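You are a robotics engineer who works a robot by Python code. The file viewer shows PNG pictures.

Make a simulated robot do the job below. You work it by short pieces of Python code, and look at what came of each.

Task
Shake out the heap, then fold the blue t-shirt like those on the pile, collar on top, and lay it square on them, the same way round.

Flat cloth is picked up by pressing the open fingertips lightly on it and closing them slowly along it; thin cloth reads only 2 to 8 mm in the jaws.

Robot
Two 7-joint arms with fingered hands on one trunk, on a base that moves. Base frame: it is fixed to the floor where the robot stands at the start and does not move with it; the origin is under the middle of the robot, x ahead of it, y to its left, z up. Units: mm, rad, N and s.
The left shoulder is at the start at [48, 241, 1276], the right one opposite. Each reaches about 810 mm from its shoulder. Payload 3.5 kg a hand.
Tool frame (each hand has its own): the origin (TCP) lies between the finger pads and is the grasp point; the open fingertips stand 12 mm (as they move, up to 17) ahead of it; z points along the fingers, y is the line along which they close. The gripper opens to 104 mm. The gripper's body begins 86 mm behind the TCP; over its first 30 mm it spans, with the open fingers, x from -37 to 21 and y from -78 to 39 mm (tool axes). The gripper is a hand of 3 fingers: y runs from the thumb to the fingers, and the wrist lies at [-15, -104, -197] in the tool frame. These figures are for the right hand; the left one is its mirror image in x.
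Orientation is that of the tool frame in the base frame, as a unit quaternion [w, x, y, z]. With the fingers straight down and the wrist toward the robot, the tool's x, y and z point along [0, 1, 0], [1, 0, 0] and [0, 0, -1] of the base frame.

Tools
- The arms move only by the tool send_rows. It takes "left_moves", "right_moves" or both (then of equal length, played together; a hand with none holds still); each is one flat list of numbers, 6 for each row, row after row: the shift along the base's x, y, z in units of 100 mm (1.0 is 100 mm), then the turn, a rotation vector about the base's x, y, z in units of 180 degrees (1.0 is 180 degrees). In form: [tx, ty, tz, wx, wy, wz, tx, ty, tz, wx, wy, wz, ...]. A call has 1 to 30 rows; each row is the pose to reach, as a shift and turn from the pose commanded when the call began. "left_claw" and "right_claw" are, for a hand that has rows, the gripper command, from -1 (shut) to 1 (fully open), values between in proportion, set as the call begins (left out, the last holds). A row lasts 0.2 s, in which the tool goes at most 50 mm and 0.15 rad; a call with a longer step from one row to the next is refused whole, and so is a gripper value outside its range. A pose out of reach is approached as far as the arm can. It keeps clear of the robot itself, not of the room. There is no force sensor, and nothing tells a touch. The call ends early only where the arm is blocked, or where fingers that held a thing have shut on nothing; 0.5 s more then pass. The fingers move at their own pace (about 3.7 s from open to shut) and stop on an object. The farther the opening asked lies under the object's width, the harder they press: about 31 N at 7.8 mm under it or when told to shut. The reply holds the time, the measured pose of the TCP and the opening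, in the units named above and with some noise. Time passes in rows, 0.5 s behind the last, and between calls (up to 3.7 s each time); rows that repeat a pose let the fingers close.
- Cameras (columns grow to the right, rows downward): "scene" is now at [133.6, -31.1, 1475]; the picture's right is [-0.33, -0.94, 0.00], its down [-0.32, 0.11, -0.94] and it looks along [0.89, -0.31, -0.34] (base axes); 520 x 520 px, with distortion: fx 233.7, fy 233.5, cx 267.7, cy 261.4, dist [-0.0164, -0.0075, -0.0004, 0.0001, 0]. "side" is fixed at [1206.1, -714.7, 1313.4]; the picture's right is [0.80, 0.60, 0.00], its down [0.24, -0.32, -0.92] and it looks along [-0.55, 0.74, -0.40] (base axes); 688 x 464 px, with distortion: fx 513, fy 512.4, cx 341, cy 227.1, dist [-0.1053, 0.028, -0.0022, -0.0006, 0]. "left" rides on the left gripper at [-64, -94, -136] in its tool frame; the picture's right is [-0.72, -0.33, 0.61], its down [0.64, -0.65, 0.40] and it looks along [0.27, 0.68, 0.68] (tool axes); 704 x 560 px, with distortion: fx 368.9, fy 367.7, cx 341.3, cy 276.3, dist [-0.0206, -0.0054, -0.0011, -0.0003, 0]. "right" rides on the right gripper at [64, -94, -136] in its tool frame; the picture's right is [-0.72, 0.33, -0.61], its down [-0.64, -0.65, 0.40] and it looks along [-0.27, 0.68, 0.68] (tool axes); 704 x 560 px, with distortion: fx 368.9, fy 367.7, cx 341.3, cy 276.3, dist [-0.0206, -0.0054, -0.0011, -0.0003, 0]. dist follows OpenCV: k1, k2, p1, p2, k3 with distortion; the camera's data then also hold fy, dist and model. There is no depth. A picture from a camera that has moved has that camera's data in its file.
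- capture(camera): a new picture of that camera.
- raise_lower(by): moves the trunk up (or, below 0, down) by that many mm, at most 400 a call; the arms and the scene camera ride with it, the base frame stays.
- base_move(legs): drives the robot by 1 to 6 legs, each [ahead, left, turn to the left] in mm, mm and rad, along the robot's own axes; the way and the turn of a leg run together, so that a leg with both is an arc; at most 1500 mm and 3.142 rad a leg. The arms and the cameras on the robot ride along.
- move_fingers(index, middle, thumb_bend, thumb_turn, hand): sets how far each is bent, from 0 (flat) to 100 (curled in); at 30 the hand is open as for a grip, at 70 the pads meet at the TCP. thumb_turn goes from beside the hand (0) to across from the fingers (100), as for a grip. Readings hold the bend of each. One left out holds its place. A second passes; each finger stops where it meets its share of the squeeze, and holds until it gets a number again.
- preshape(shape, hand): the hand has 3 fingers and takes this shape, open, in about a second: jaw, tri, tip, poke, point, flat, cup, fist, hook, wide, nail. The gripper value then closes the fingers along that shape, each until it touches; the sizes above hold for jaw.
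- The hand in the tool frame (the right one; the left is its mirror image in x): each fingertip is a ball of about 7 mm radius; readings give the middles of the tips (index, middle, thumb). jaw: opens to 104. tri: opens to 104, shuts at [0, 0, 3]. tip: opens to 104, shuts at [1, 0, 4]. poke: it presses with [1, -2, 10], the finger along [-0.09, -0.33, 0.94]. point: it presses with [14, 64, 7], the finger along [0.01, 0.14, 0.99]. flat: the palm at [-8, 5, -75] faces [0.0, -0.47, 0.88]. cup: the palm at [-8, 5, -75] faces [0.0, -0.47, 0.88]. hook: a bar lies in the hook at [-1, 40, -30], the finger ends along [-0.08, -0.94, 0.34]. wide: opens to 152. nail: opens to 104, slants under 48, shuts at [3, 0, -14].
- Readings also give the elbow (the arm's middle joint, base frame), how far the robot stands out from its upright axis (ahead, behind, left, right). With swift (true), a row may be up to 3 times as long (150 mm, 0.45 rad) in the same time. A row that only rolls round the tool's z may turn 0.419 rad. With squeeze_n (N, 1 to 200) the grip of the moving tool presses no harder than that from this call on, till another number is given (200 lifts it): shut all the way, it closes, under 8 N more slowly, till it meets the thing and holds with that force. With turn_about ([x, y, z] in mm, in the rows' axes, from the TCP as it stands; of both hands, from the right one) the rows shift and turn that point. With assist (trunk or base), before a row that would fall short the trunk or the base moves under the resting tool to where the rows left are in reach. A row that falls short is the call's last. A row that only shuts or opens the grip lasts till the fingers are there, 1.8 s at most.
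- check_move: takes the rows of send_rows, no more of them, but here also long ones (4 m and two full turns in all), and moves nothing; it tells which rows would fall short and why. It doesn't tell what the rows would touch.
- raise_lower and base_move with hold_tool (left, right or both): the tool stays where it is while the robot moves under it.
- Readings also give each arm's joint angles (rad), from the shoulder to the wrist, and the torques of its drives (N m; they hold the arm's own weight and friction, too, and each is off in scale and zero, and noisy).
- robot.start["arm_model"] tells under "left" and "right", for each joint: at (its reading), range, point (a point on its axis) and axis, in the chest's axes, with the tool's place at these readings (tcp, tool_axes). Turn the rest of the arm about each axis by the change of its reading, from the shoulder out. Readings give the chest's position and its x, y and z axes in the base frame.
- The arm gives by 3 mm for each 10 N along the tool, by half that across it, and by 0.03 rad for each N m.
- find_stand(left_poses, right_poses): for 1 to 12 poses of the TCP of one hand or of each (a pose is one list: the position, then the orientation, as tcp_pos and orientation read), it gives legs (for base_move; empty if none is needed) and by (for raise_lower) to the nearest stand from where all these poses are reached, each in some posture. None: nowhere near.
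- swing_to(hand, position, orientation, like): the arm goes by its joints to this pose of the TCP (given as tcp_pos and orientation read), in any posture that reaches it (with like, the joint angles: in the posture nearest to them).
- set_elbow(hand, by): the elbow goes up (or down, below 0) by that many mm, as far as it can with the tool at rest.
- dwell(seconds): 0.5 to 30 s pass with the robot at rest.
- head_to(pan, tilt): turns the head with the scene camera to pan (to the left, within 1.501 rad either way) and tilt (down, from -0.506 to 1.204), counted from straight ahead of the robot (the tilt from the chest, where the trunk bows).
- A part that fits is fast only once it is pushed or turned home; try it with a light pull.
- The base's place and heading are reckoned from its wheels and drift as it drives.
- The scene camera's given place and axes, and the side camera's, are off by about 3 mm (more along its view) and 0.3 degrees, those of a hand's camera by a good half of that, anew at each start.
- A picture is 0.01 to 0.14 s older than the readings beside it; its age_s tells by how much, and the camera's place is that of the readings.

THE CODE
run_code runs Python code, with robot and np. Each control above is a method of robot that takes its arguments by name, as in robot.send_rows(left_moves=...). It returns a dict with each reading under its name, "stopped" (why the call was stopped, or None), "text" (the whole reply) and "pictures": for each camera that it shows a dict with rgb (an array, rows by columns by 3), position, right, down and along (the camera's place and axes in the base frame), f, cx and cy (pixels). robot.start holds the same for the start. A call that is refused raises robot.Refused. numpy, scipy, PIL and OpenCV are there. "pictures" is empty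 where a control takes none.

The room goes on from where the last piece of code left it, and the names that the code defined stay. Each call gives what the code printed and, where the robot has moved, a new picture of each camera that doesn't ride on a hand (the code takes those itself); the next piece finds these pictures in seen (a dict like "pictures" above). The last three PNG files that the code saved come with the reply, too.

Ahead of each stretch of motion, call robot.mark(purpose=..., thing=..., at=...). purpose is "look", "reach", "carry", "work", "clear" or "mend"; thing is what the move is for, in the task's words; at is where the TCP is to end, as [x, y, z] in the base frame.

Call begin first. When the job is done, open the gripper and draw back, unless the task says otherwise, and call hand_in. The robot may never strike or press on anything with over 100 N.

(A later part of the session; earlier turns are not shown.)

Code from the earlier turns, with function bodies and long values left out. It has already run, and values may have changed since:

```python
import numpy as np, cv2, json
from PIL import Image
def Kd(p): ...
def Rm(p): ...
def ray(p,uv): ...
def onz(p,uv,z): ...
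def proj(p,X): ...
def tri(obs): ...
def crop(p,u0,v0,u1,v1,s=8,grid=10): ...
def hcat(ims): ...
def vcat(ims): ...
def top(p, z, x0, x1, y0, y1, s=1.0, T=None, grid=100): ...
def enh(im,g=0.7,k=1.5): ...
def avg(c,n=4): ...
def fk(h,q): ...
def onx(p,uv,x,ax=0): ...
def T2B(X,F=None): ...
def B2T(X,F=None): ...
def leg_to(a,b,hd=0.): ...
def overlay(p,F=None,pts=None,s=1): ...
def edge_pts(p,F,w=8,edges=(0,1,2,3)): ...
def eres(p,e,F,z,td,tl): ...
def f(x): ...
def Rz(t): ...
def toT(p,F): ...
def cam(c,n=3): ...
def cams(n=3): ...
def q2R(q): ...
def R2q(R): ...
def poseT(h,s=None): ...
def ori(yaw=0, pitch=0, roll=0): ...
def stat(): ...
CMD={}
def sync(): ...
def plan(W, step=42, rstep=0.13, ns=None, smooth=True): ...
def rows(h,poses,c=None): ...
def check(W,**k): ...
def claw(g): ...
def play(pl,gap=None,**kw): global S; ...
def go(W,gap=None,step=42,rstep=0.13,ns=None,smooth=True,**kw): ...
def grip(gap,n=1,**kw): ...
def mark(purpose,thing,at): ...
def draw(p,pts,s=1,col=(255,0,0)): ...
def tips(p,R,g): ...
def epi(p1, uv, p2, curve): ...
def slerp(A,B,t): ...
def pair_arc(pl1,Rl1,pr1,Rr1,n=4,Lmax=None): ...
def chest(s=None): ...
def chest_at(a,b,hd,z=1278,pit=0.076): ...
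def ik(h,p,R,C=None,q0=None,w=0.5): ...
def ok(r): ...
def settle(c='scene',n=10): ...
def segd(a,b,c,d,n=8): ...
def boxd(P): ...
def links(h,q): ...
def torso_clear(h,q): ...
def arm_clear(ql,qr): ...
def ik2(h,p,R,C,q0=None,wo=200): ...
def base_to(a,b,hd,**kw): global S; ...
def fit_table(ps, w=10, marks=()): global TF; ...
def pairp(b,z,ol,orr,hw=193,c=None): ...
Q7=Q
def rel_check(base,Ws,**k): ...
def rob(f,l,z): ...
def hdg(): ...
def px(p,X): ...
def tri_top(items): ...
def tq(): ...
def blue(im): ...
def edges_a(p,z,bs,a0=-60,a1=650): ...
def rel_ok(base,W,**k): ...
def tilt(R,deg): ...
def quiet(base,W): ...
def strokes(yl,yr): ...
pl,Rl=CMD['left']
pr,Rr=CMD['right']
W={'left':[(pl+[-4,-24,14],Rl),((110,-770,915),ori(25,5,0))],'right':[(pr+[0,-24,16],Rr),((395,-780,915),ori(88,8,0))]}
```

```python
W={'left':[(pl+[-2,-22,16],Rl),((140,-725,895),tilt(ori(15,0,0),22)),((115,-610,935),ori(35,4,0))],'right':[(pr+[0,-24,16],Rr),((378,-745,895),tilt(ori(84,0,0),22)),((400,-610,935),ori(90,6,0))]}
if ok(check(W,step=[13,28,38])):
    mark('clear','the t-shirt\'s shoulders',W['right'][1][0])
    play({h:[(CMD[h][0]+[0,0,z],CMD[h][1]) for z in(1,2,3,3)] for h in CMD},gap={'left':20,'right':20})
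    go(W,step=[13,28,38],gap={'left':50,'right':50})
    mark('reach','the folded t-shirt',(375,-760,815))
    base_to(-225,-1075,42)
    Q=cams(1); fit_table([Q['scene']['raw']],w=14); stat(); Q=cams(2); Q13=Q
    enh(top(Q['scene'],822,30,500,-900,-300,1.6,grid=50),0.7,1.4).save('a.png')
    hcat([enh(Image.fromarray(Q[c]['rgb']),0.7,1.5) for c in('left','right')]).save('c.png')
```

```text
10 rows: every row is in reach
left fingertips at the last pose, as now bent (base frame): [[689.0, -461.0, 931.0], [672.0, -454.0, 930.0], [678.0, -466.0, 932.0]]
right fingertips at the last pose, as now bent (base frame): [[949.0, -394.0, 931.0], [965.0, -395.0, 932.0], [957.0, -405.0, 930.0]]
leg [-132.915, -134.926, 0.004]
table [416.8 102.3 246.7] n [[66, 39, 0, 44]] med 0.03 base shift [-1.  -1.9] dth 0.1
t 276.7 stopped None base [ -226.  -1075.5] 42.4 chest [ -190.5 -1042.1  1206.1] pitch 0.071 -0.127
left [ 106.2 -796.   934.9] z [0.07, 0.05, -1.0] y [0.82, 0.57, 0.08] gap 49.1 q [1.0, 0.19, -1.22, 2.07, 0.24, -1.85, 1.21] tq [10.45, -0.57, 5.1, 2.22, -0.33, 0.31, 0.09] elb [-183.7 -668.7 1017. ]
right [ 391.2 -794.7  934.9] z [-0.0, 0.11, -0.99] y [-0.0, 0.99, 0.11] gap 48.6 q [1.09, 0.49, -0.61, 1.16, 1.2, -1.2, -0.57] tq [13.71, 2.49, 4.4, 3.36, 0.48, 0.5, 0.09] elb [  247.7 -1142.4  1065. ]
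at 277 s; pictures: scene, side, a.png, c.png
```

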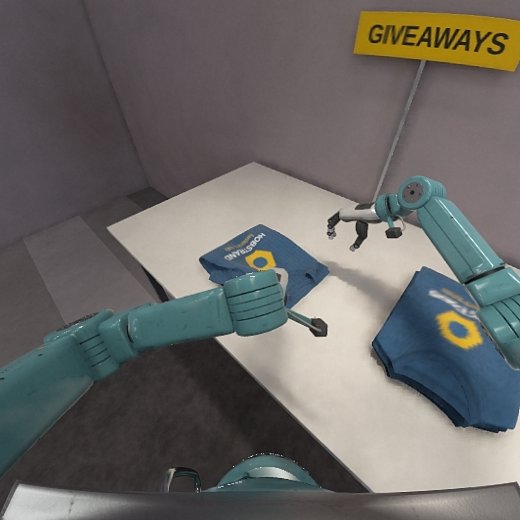

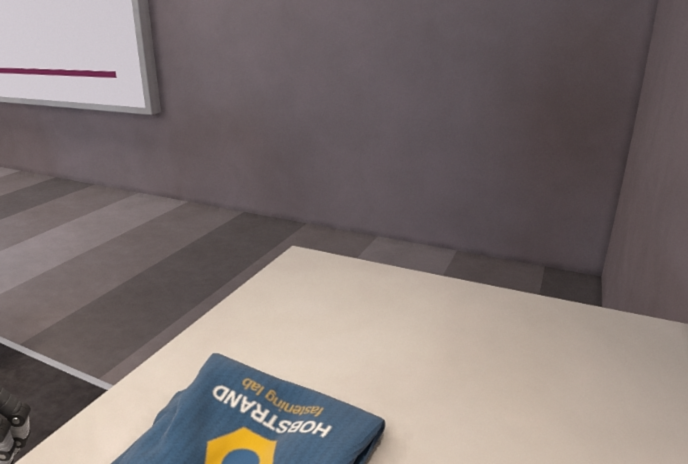

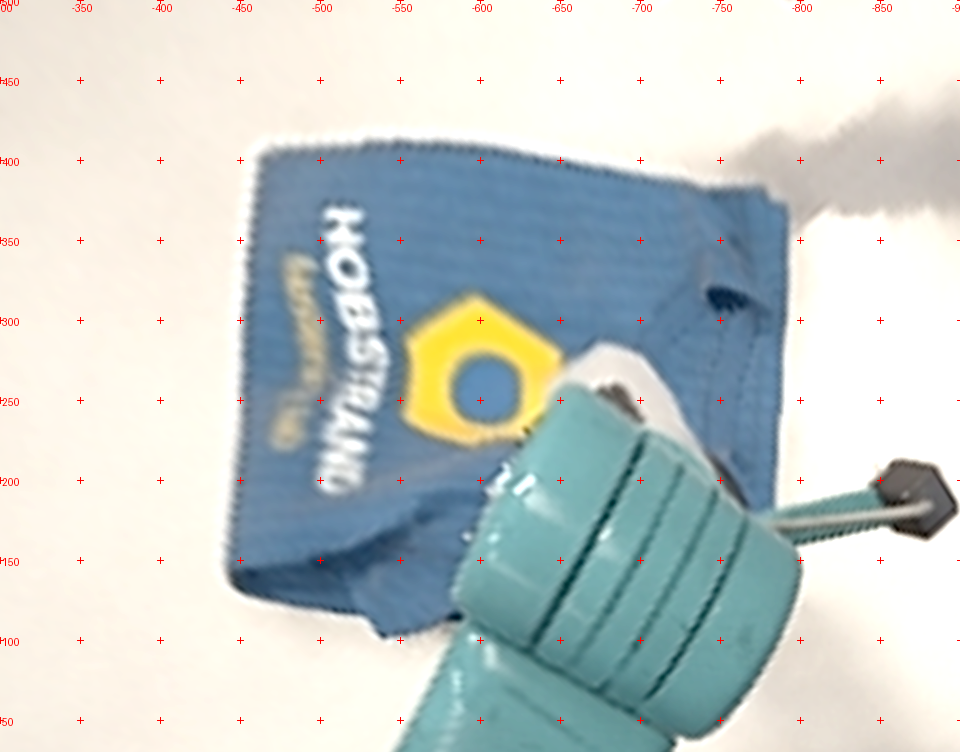

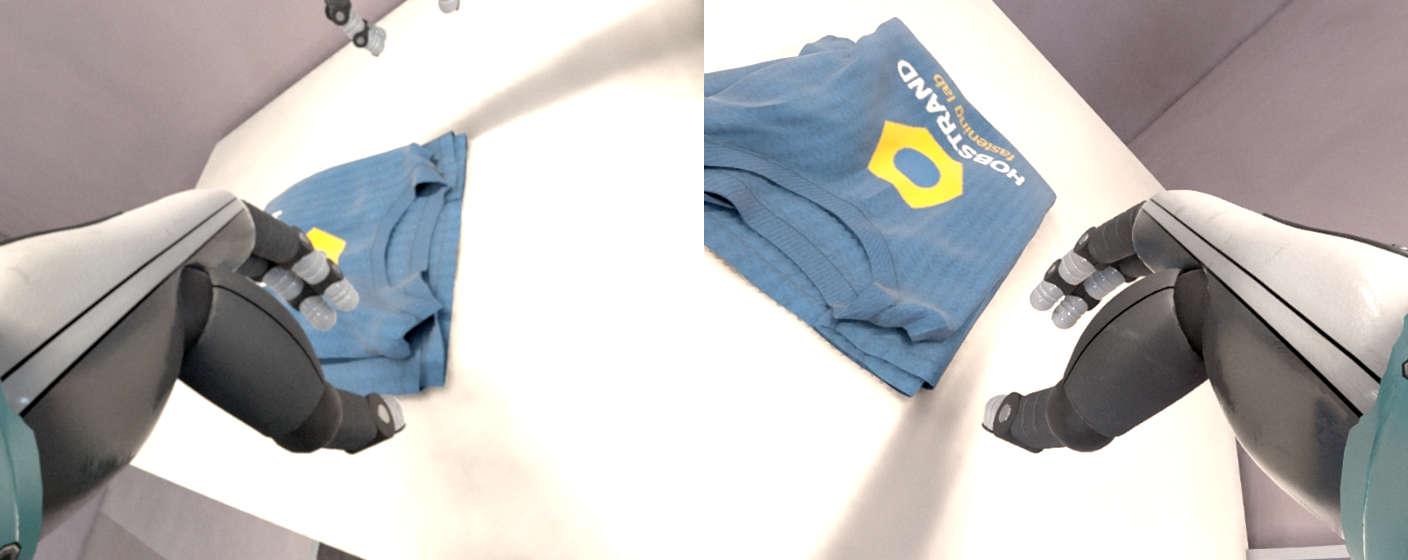

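```python
Q=cams(4); Q13=Q
hcat([enh(top(Q['left'],815,80,440,-830,-620,2.4,grid=20),0.7,1.5),enh(top(Q['right'],815,80,440,-830,-420,2.4,grid=20),0.7,1.5)]).save('a.png')
hcat([enh(crop(Q['left'],340,110,490,410,3,20),0.7,1.5),enh(crop(Q['right'],0,130,300,410,3,20),0.7,1.5)]).save('b.png')
print('far shoulder',tri([(Q['left'],(434,155)),(Q['right'],(241,338))]))
print('far hem',tri([(Q['left'],(467,137)),(Q['right'],(208,396))]))
print('far collar tip',tri([(Q['left'],(448,187)),(Q['right'],(131,318))]))
print('hex',tri([(Q['side'],(240,458)),(Q['right'],(213,167)),(Q['scene'],(261,262))]))
print('fold far',tri([(Q['side'],(384,421)),(Q['right'],(352,198))]))
print('fold near',tri([(Q['side'],(213,353)),(Q['right'],(190,18))]))
print('N',tri([(Q['side'],(217,393)),(Q['right'],(203,67))]))
```

```text
far shoulder (array([ 378.9, -741.1,  807. ]), [6.726521341768692, 6.726521341768431])
far hem (array([ 382.7, -785.7,  805.2]), [0.03950106302048023, 0.039501063020501964])
far collar tip (array([ 310.1, -774.9,  815.4]), [1.5491870132462147, 1.5491870132462855])
hex (array([ 265.6, -595.2,  811.8]), [7.318837034484086, 3.6781622442754474, 4.424749502942488])
fold far (array([ 403.2, -458.1,  816.6]), [0.13685935815377653, 0.1368593581536603])
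fold near (array([ 122. , -449.7,  832.8]), [1.077766710219115, 1.077766710219135])
N (array([ 188.6, -527.6,  842. ]), [1.6681686977853423, 1.6681686977853247])
at 277 s; pictures: a.png, b.png
```

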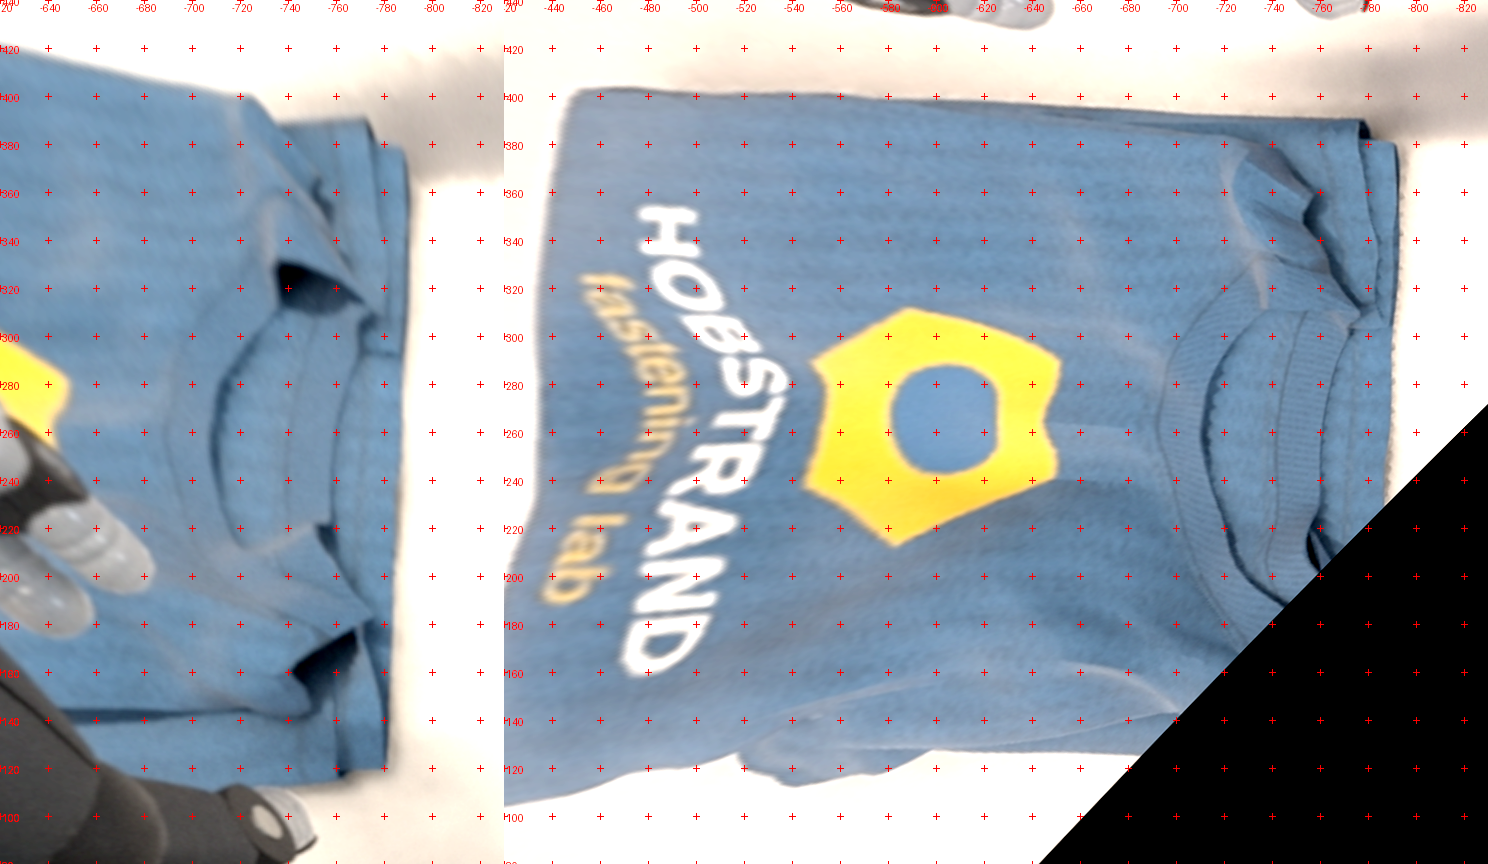

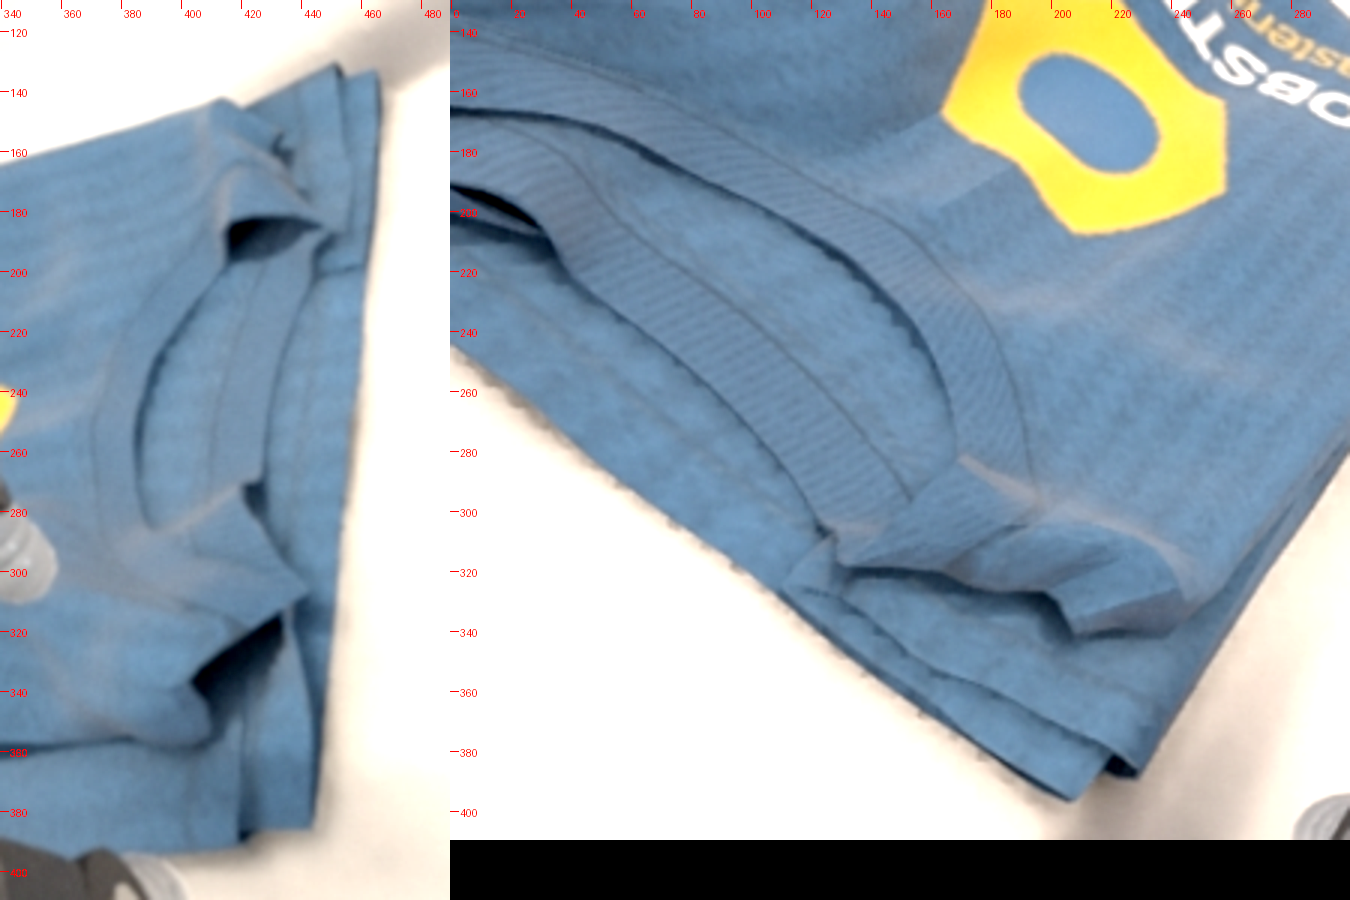

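```python
RL=ori(55,0,0);RR=ori(98,0,0)
GL=np.array([151,-741,828.]);GR=np.array([365,-742,828.])
W={'left':[(GL+[0,-6,38],RL)],'right':[(GR+[0,-6,38],RR)]}
Wall={'left':W['left']+[(GL,RL),((160,-625,960),tilt(ori(62,0,0),12)),((168,-608,1082),tilt(ori(68,0,0),22)),((150,-782,830),RL)],
      'right':W['right']+[(GR,RR),((374,-625,960),tilt(ori(90,0,0),14)),((384,-608,1082),tilt(ori(85,0,0),26)),((366,-784,830),RR)]}
if ok(check(Wall)):
    mark('mend','even the t-shirt\'s shoulders with its hem',GR)
    go(W,step=30,gap={'left':40,'right':40}); Q=cams(2)
    hcat([enh(draw(Q['left'],tips(GL,RL,40)),0.7,1.5),enh(draw(Q['right'],tips(GR,RR,40)),0.7,1.5)]).save('a.png')
```

```text
30 rows: right hand would fall short: row 7, 8, 9, 10, 11, 12, 16, 17, 18, 19, 20, 21 (row 7: the arm is stretched; short by 34.0 mm and 0.035 rad; another posture of the arm reaches the last pose; with assist the robot looks for a place from which the rows are in reach)
left fingertips at the last pose, as now bent (base frame): [[771.0, -591.0, 826.0], [755.0, -585.0, 826.0], [742.0, -650.0, 827.0]]
right fingertips at the last pose, as now bent (base frame): [[945.0, -541.0, 826.0], [961.0, -534.0, 826.0], [976.0, -599.0, 827.0]]
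at 277 s; pictures: scene, side
```

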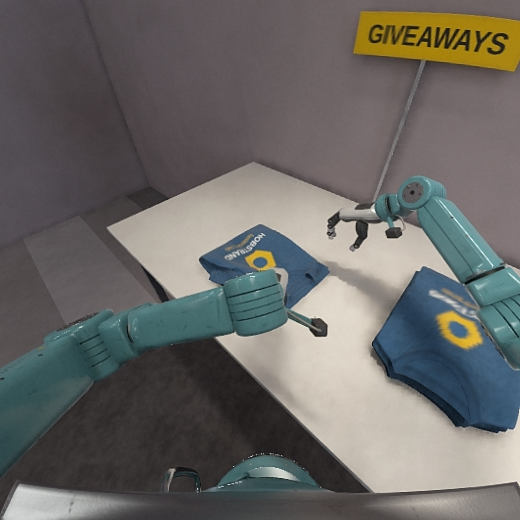

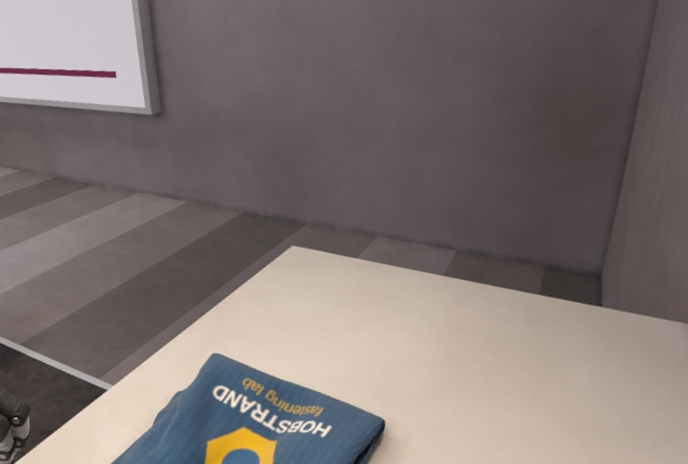

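```python
Q=cams(2)
import inspect
for k in Q: print(k, Q[k].keys() if hasattr(Q[k],'keys') else type(Q[k]))
stat()
from PIL import Image
Image.fromarray(Q['scene']['rgb']).resize((1040,1040),Image.LANCZOS).save('s.png')
Image.fromarray(Q['side']['rgb']).resize((1376,928),Image.LANCZOS).save('d.png')
Image.fromarray(np.hstack([Q['left']['rgb'],Q['right']['rgb']])).save('h.png')
```

```text
scene dict_keys(['position', 'right', 'down', 'along', 'f', 'cx', 'cy', 'fy', 'dist', 'model', 'age_s', 'rgb', 'raw'])
side dict_keys(['position', 'right', 'down', 'along', 'f', 'cx', 'cy', 'fy', 'dist', 'model', 'age_s', 'rgb', 'raw'])
left dict_keys(['position', 'right', 'down', 'along', 'f', 'cx', 'cy', 'fy', 'dist', 'model', 'age_s', 'rgb', 'raw'])
right dict_keys(['position', 'right', 'down', 'along', 'f', 'cx', 'cy', 'fy', 'dist', 'model', 'age_s', 'rgb', 'raw'])
t 276.7 stopped None base [ -226.  -1075.5] 42.4 chest [ -190.5 -1042.1  1206.1] pitch 0.071 -0.127
left [ 106.2 -796.   934.9] z [0.07, 0.05, -1.0] y [0.82, 0.57, 0.08] gap 49.1 q [1.0, 0.19, -1.22, 2.07, 0.24, -1.85, 1.21] tq [10.45, -0.57, 5.1, 2.22, -0.33, 0.31, 0.09] elb [-183.7 -668.7 1017. ]
right [ 391.2 -794.7  934.9] z [-0.0, 0.11, -0.99] y [-0.0, 0.99, 0.11] gap 48.6 q [1.09, 0.49, -0.61, 1.16, 1.2, -1.2, -0.57] tq [13.71, 2.49, 4.4, 3.36, 0.48, 0.5, 0.09] elb [  247.7 -1142.4  1065. ]
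at 277 s; pictures: s.png, d.png, h.png
```

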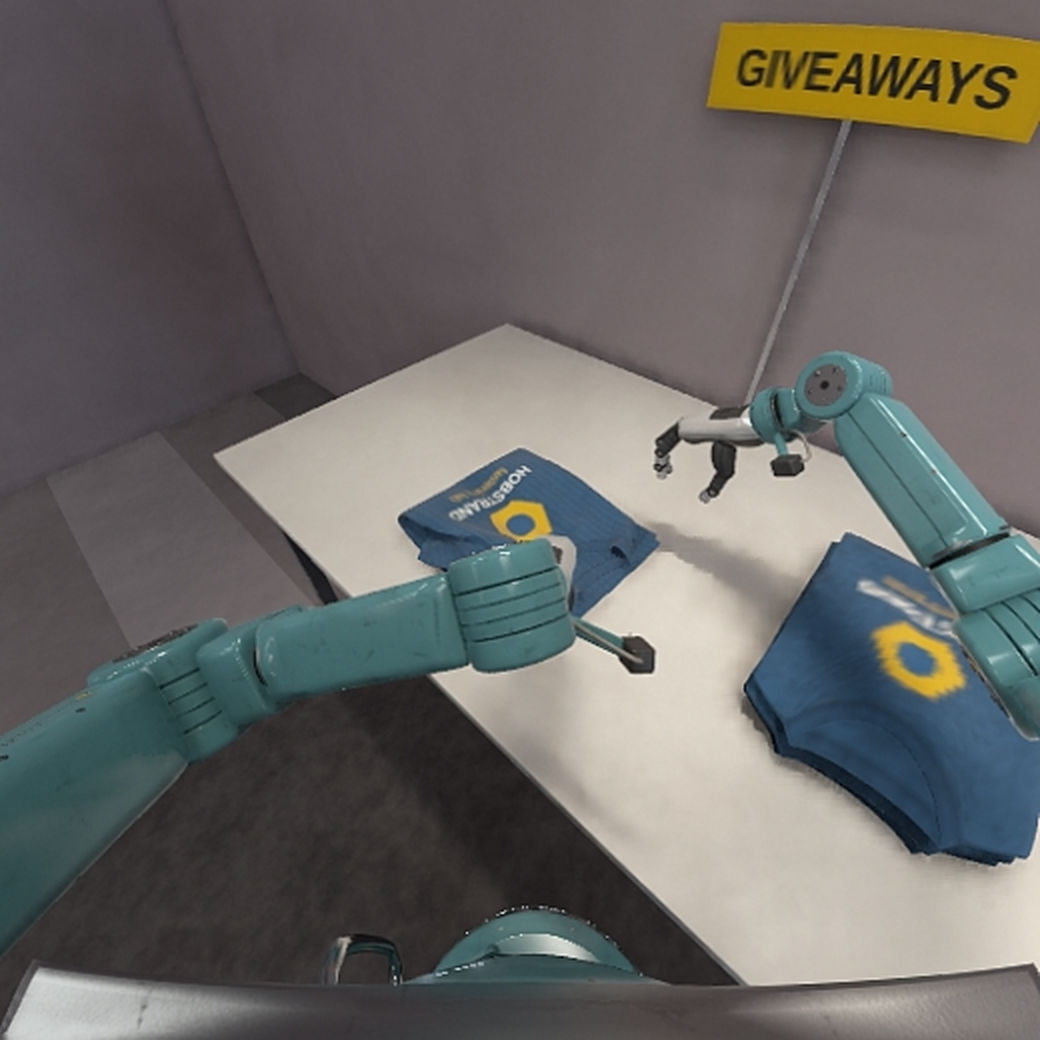

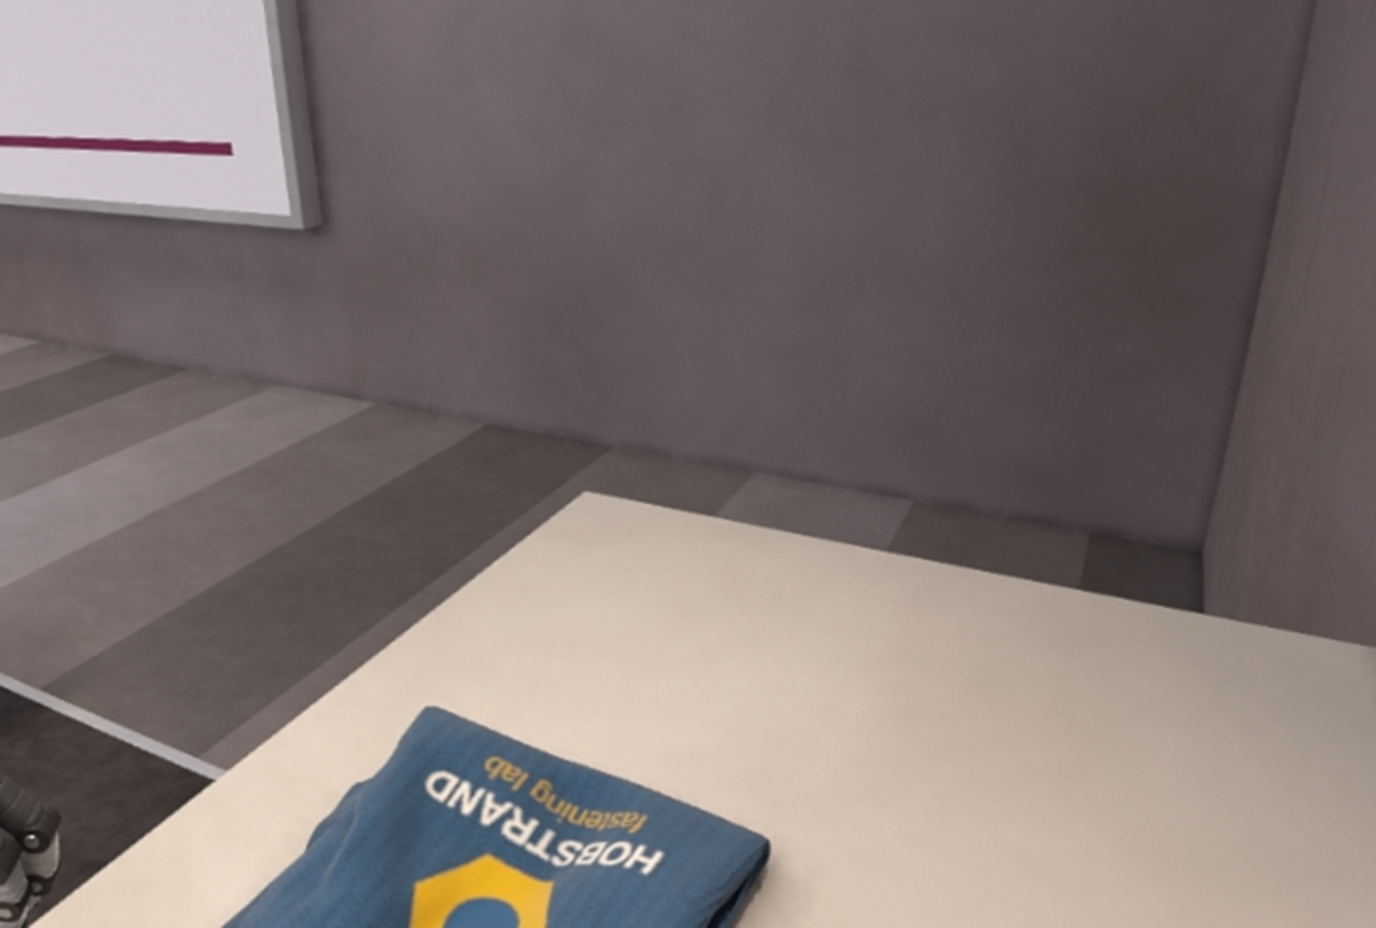

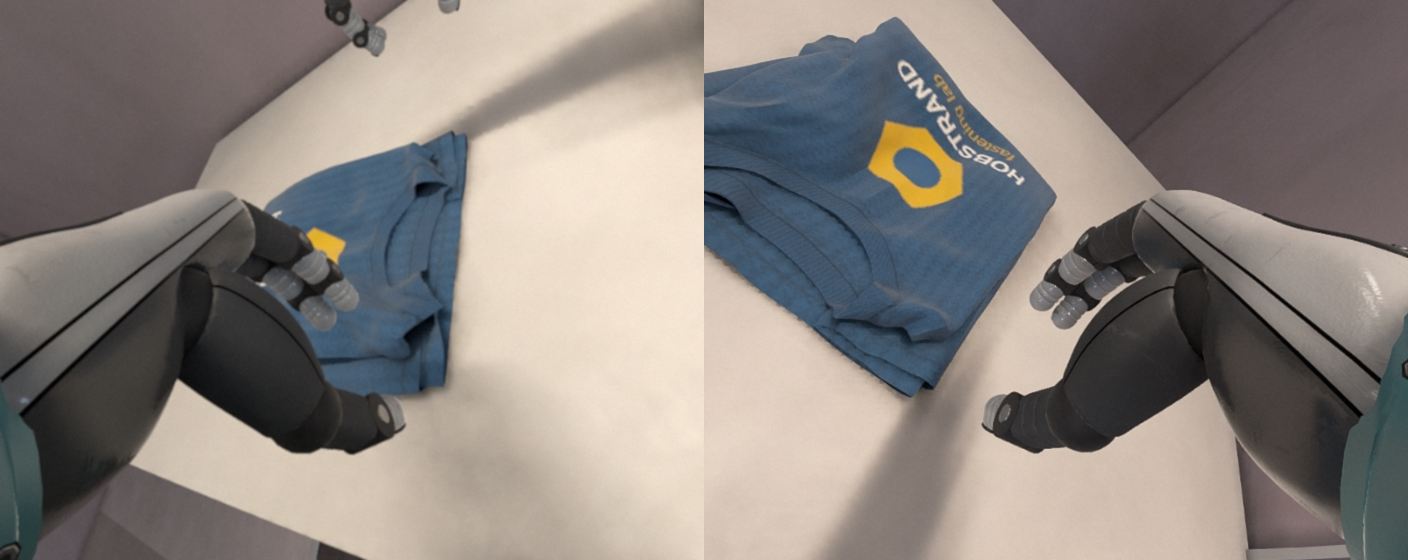

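```python
ims=[top(Q['right'],820,60,460,-840,-400,2.0,grid=50),top(Q['left'],820,60,460,-840,-400,2.0,grid=50)]
print([type(i) for i in ims])
hcat([enh(i) for i in ims]).save('a.png')
hcat([enh(top(Q7['scene'],853,140,600,-1320,-940,2.0,grid=50)),enh(top(Q['scene'],853,140,600,-1320,-940,2.0,grid=50))]).save('b.png')
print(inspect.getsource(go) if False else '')
```

```text
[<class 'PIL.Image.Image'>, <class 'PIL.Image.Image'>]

at 277 s; pictures: a.png, b.png
```

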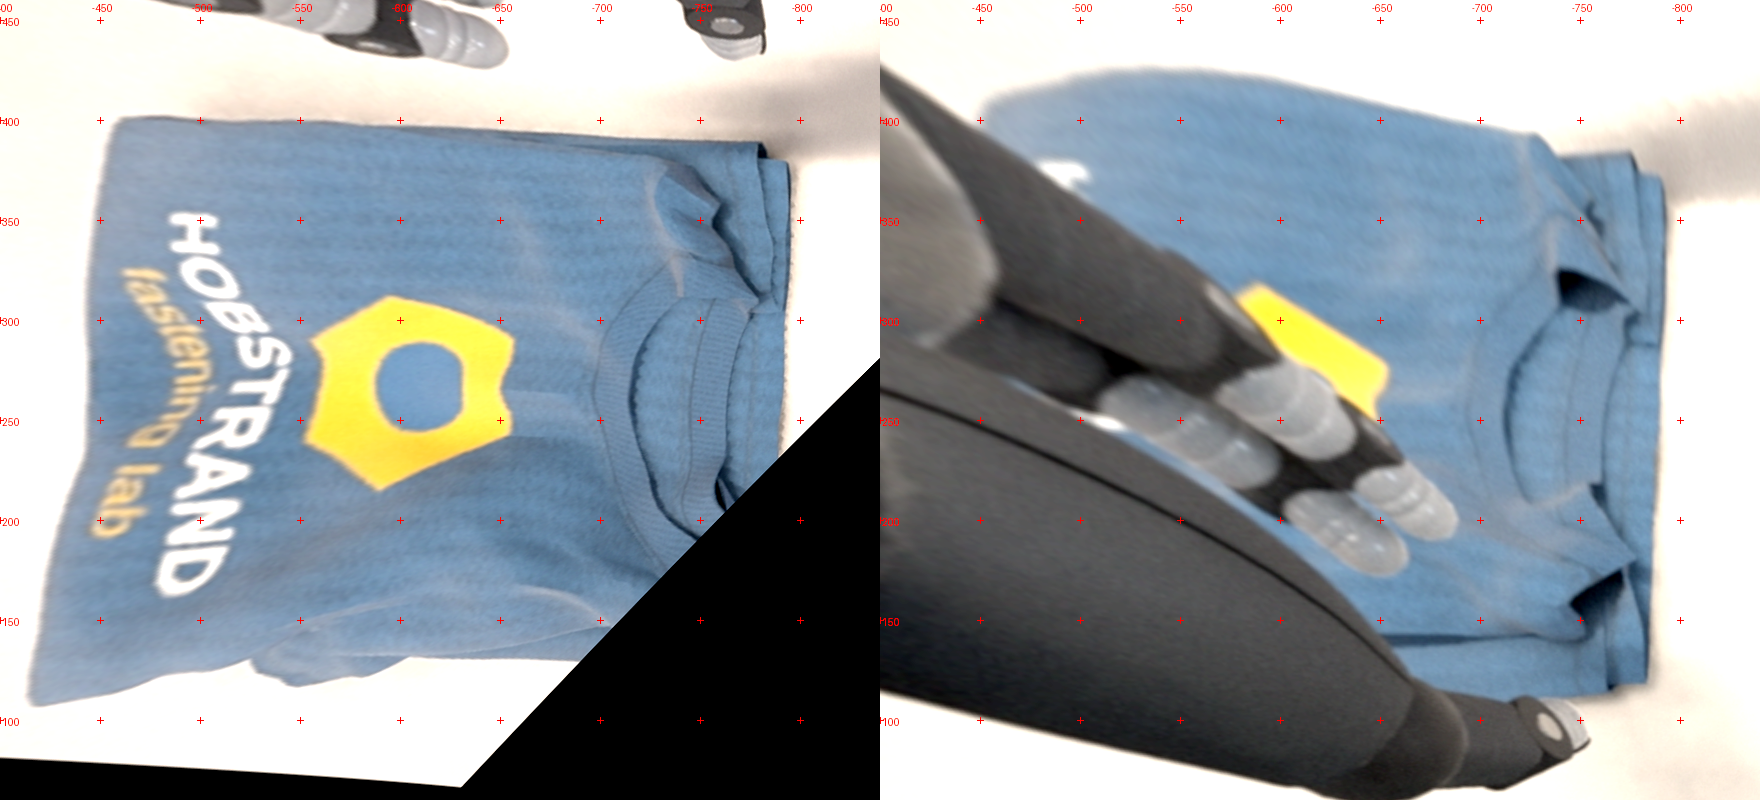

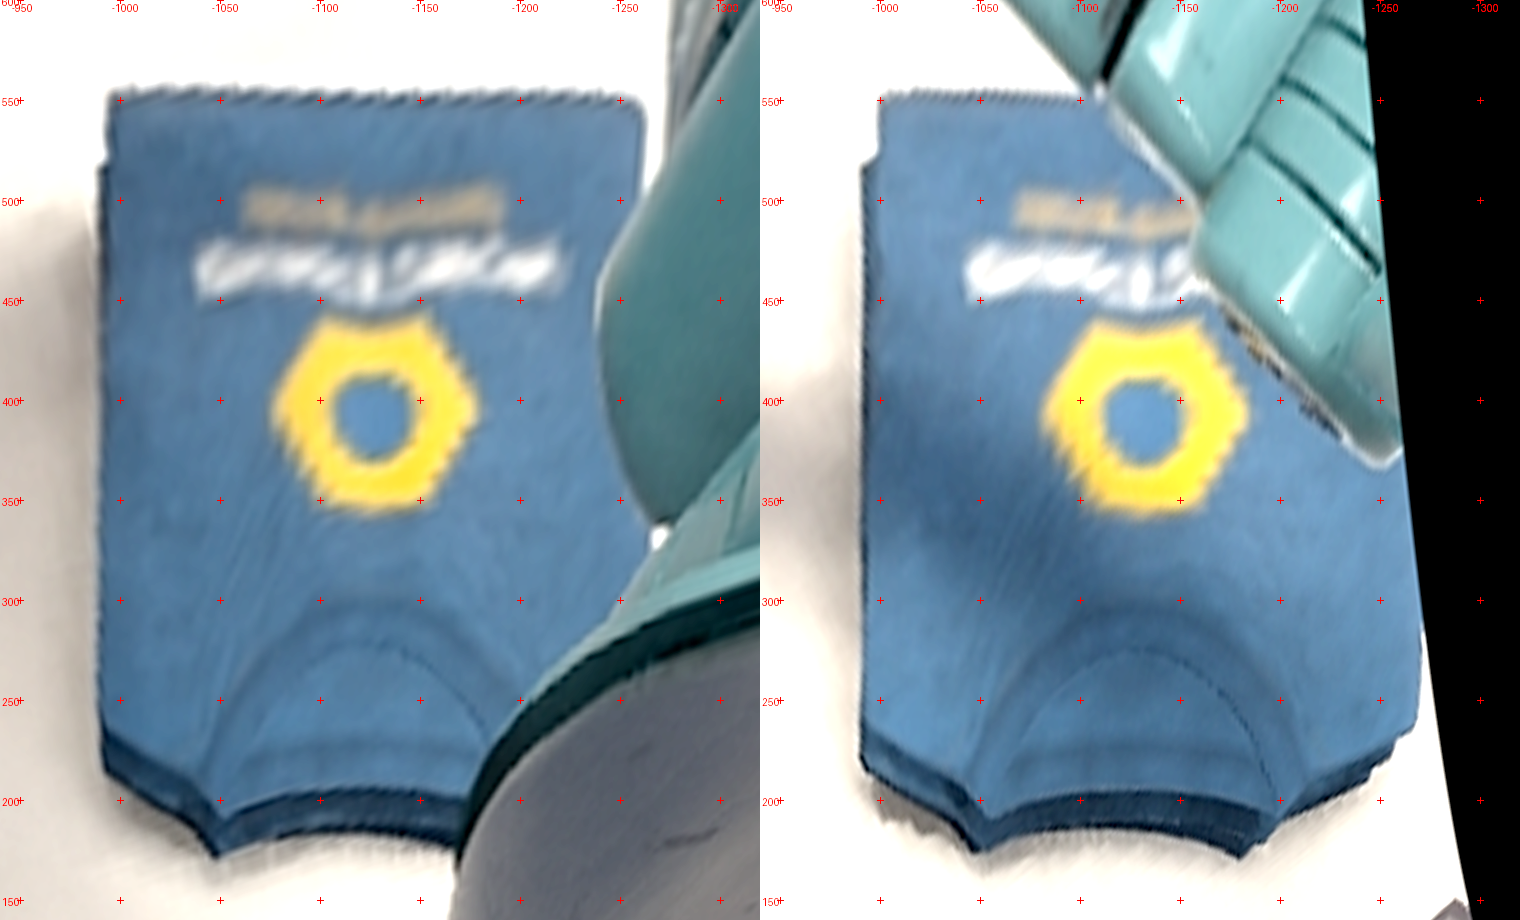

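```python
GL=np.array([151,-741,828.]); GR=np.array([365,-742,828.]); RL=ori(55,0,0); RR=ori(98,0,0)
for tl,yr in [(20,90),(30,90),(30,80),(35,90),(40,90)]:
    W={'left':[(GL,RL),(np.array([153,-722,905.]),tilt(RL,tl*.4)),(np.array([160,-672,1005.]),tilt(RL,tl*.8)),(np.array([168,-612,1080.]),tilt(RL,tl)),(np.array([160,-700,1020.]),tilt(RL,tl)),(np.array([153,-760,920.]),tilt(RL,tl*.5)),(np.array([150,-783,830.]),RL)],
       'right':[(GR,RR),(np.array([368,-722,905.]),tilt(ori((98+yr)/2,0,0),tl*.4)),(np.array([376,-672,1005.]),tilt(ori(yr,0,0),tl*.8)),(np.array([384,-612,1080.]),tilt(ori(yr,0,0),tl)),(np.array([376,-700,1020.]),tilt(ori(yr,0,0),tl)),(np.array([369,-760,920.]),tilt(ori((98+yr)/2,0,0),tl*.5)),(np.array([366,-783,830.]),RR)]}
    r=check(W); print(tl,yr,ok(r)); 
    if ok(r) is not True: print(r['text'][:600])
```

```text
23 rows: right hand would fall short: row 13, 14 (row 13: the arm is stretched; short by 14.0 mm and 0.0 rad; another posture of the arm reaches the last pose; with assist the robot looks for a place from which the rows are in reach)
left fingertips at the last pose, as now bent (base frame): [[771.0, -592.0, 826.0], [755.0, -586.0, 826.0], [742.0, -651.0, 827.0]]
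right fingertips at the last pose, as now bent (base frame): [[945.0, -540.0, 826.0], [961.0, -533.0, 826.0], [975.0, -598.0, 827.0]]
20 90 False
right hand would fall short: row 13, 14 (row 13: the arm is stretched; short by 14.0 mm and 0.0 rad; another posture of the arm reaches the last pose; with assist the robot looks for a place from which the rows are in reach)
left fingertips at the last pose, as now bent (base frame): [[771.0, -592.0, 826.0], [755.0, -586.0, 826.0], [742.0, -651.0, 827.0]]
right fingertips at the last pose, as now bent (base frame): [[945.0, -540.0, 826.0], [961.0, -533.0, 826.0], [975.0, -598.0, 827.0]]
23 rows: every row is in reach
left fingertips at the last pose, as now bent (base frame): [[771.0, -592.0, 826.0], [755.0, -586.0, 826.0], [742.0, -651.0, 827.0]]
right fingertips at the last pose, as now bent (base frame): [[945.0, -540.0, 826.0], [961.0, -533.0, 826.0], [975.0, -598.0, 827.0]]
30 90 True
23 rows: every row is in reach
left fingertips at the last pose, as now bent (base frame): [[771.0, -592.0, 826.0], [755.0, -586.0, 826.0], [742.0, -651.0, 827.0]]
right fingertips at the last pose, as now bent (base frame): [[945.0, -540.0, 826.0], [961.0, -533.0, 826.0], [975.0, -598.0, 827.0]]
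30 80 True
23 rows: every row is in reach
left fingertips at the last pose, as now bent (base frame): [[771.0, -592.0, 826.0], [755.0, -586.0, 826.0], [742.0, -651.0, 827.0]]
right fingertips at the last pose, as now bent (base frame): [[945.0, -540.0, 826.0], [961.0, -533.0, 826.0], [975.0, -598.0, 827.0]]
35 90 True
23 rows: every row is in reach
left fingertips at the last pose, as now bent (base frame): [[771.0, -592.0, 826.0], [755.0, -586.0, 826.0], [742.0, -651.0, 827.0]]
right fingertips at the last pose, as now bent (base frame): [[945.0, -540.0, 826.0], [961.0, -533.0, 826.0], [975.0, -598.0, 827.0]]
40 90 True
at 277 s; pictures: scene, side
```

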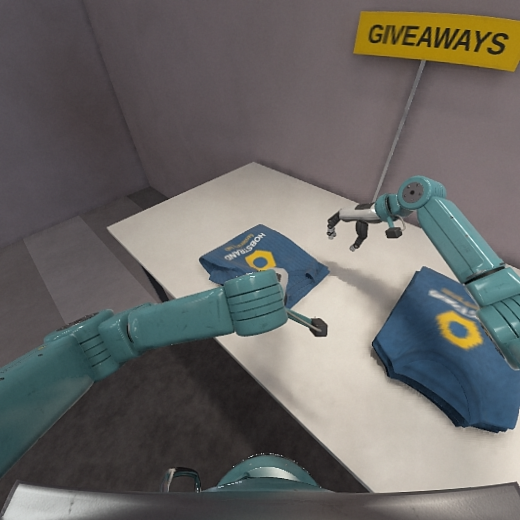

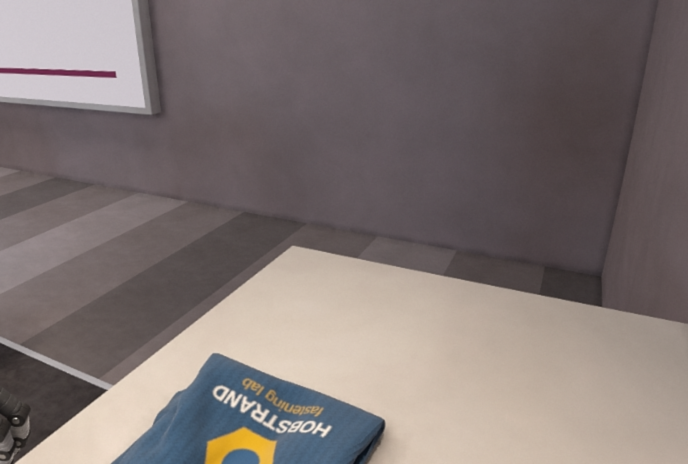

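```python
mark('reach','shoulders of the blue t-shirt',GR)
r=go({'left':[(GL+np.array([-8,-10,55.]),RL),(GL,RL)],'right':[(GR+np.array([4,-10,55.]),RR),(GR,RR)]},gap={'left':40,'right':40},step=30)
stat()
Q=cams(2)
hcat([enh(crop(Q['left'],200,180,520,500,3,0)),enh(crop(Q['right'],180,180,500,500,3,0))]).save('a.png')
```

```text
t 278.4 stopped None base [ -226.1 -1076. ] 42.4 chest [ -190.5 -1042.2  1206.3] pitch 0.07 -0.127
left [ 151.  -741.   827.9] z [-0.0, -0.0, -1.0] y [0.58, 0.82, -0.0] gap 39.4 q [0.92, 0.09, -1.21, 1.55, 0.13, -1.65, 1.38] tq [11.21, -0.99, 4.56, 3.28, -0.26, 0.17, 0.1] elb [-174.3 -700.9  997. ]
right [ 364.4 -742.1  827.9] z [0.0, 0.0, -1.0] y [-0.14, 0.99, 0.0] gap 40.9 q [1.19, 0.17, -0.68, 0.52, 1.2, -1.05, -0.98] tq [14.41, 1.08, 2.36, 4.11, 0.48, 0.21, 0.12] elb [  210.5 -1048.4  1076. ]
at 278 s; pictures: scene, side, a.png
```

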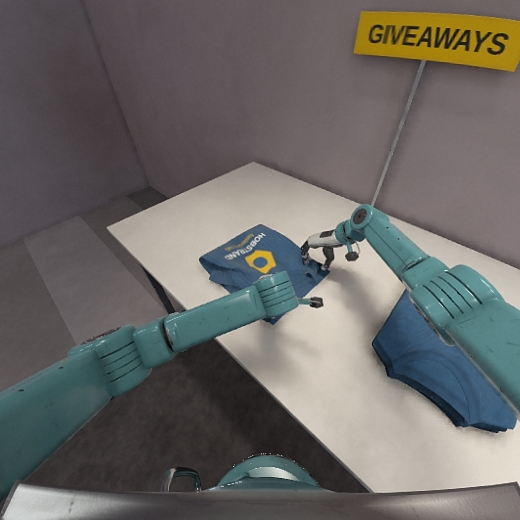

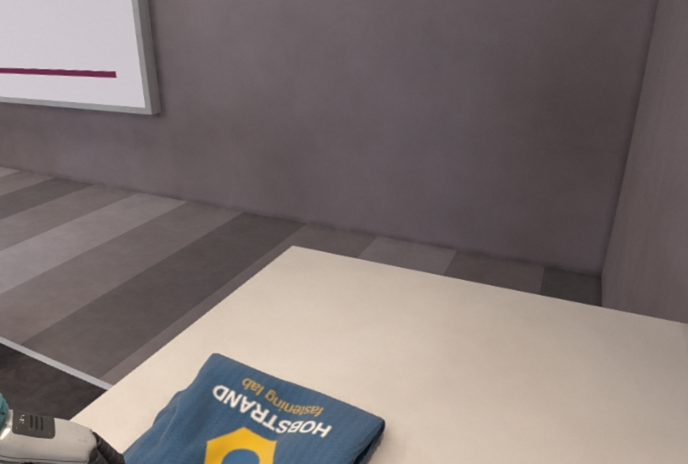

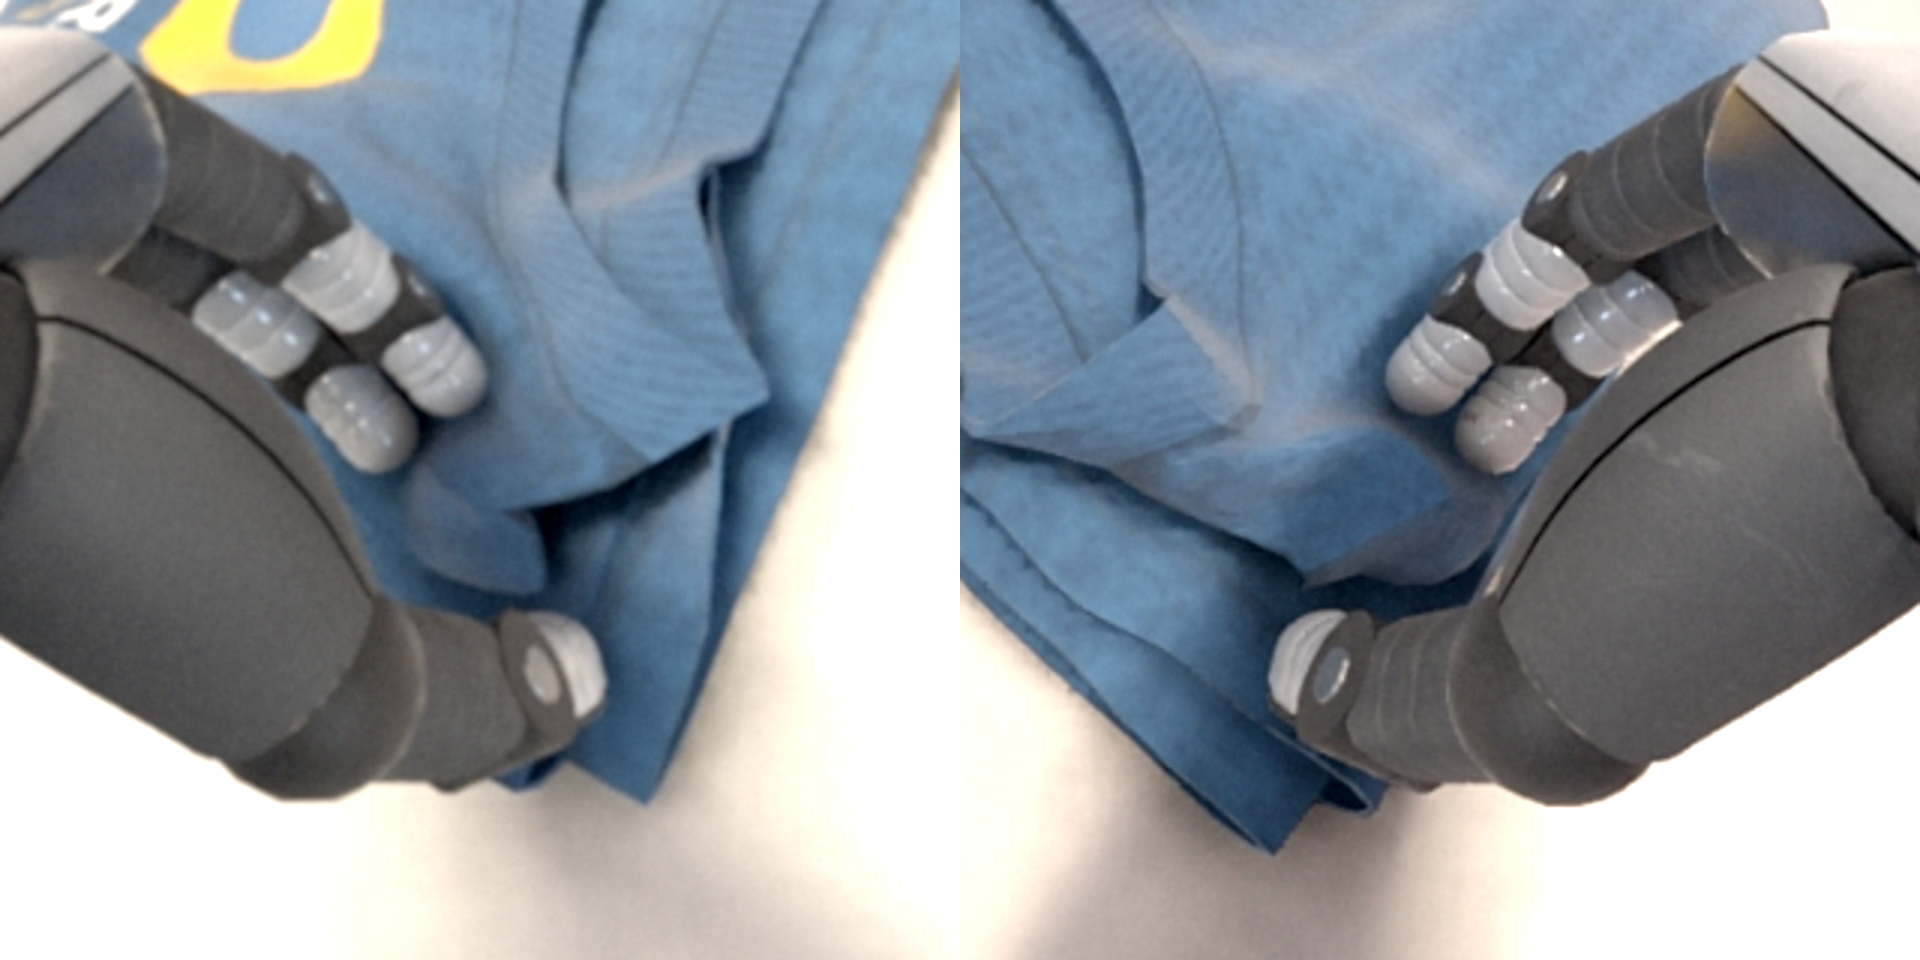

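```python
mark('work','blue t-shirt: even the shoulders with the hem',[366,-783,830])
grip({'left':0,'right':0},n=2)
stat()
tl=30;yr=90
r=go({'left':[(np.array([153,-722,905.]),tilt(RL,tl*.4))],'right':[(np.array([368,-722,905.]),tilt(ori((98+yr)/2,0,0),tl*.4))]},step=25)
stat()
Q=cams(2)
hcat([enh(Image.fromarray(Q['left']['rgb'])),enh(Image.fromarray(Q['right']['rgb']))]).save('a.png')
enh(crop(Q['scene'],180,180,400,360,5,0)).save('b.png')
```

```text
t 281.7 stopped None base [ -226.1 -1076. ] 42.4 chest [ -190.6 -1042.3  1206.3] pitch 0.07 -0.127
left [ 150.8 -741.   828.1] z [-0.0, -0.0, -1.0] y [0.58, 0.82, -0.0] gap 0.0 q [0.92, 0.09, -1.21, 1.55, 0.13, -1.65, 1.38] tq [11.37, -1.7, 4.62, 3.04, -0.2, 0.24, 0.08] elb [-174.3 -700.9  997. ]
right [ 364.4 -742.1  828.2] z [0.0, 0.0, -1.0] y [-0.14, 0.99, 0.0] gap 0.0 q [1.19, 0.17, -0.68, 0.52, 1.2, -1.05, -0.98] tq [14.43, 0.98, 2.43, 3.73, 0.46, 0.2, 0.09] elb [  210.5 -1048.4  1076. ]
t 283.0 stopped None base [ -226.1 -1076. ] 42.4 chest [ -190.5 -1042.2  1206.1] pitch 0.07 -0.127
left [ 153.5 -721.9  905.5] z [0.0, 0.21, -0.98] y [0.57, 0.8, 0.17] gap 0.0 q [1.05, 0.07, -1.26, 1.66, 0.07, -1.86, 1.33] tq [12.51, -1.67, 5.15, 2.3, -0.34, 0.21, 0.06] elb [-150.7 -689.3 1028. ]
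right [ 367.9 -722.5  904.9] z [-0.0, 0.21, -0.98] y [-0.07, 0.98, 0.21] gap 0.0 q [1.11, 0.3, -0.61, 0.92, 1.2, -1.04, -0.77] tq [15.03, 0.71, 3.7, 4.03, 0.6, 0.44, 0.03] elb [  224.3 -1088.   1060. ]
at 283 s; pictures: scene, side, a.png, b.png
```

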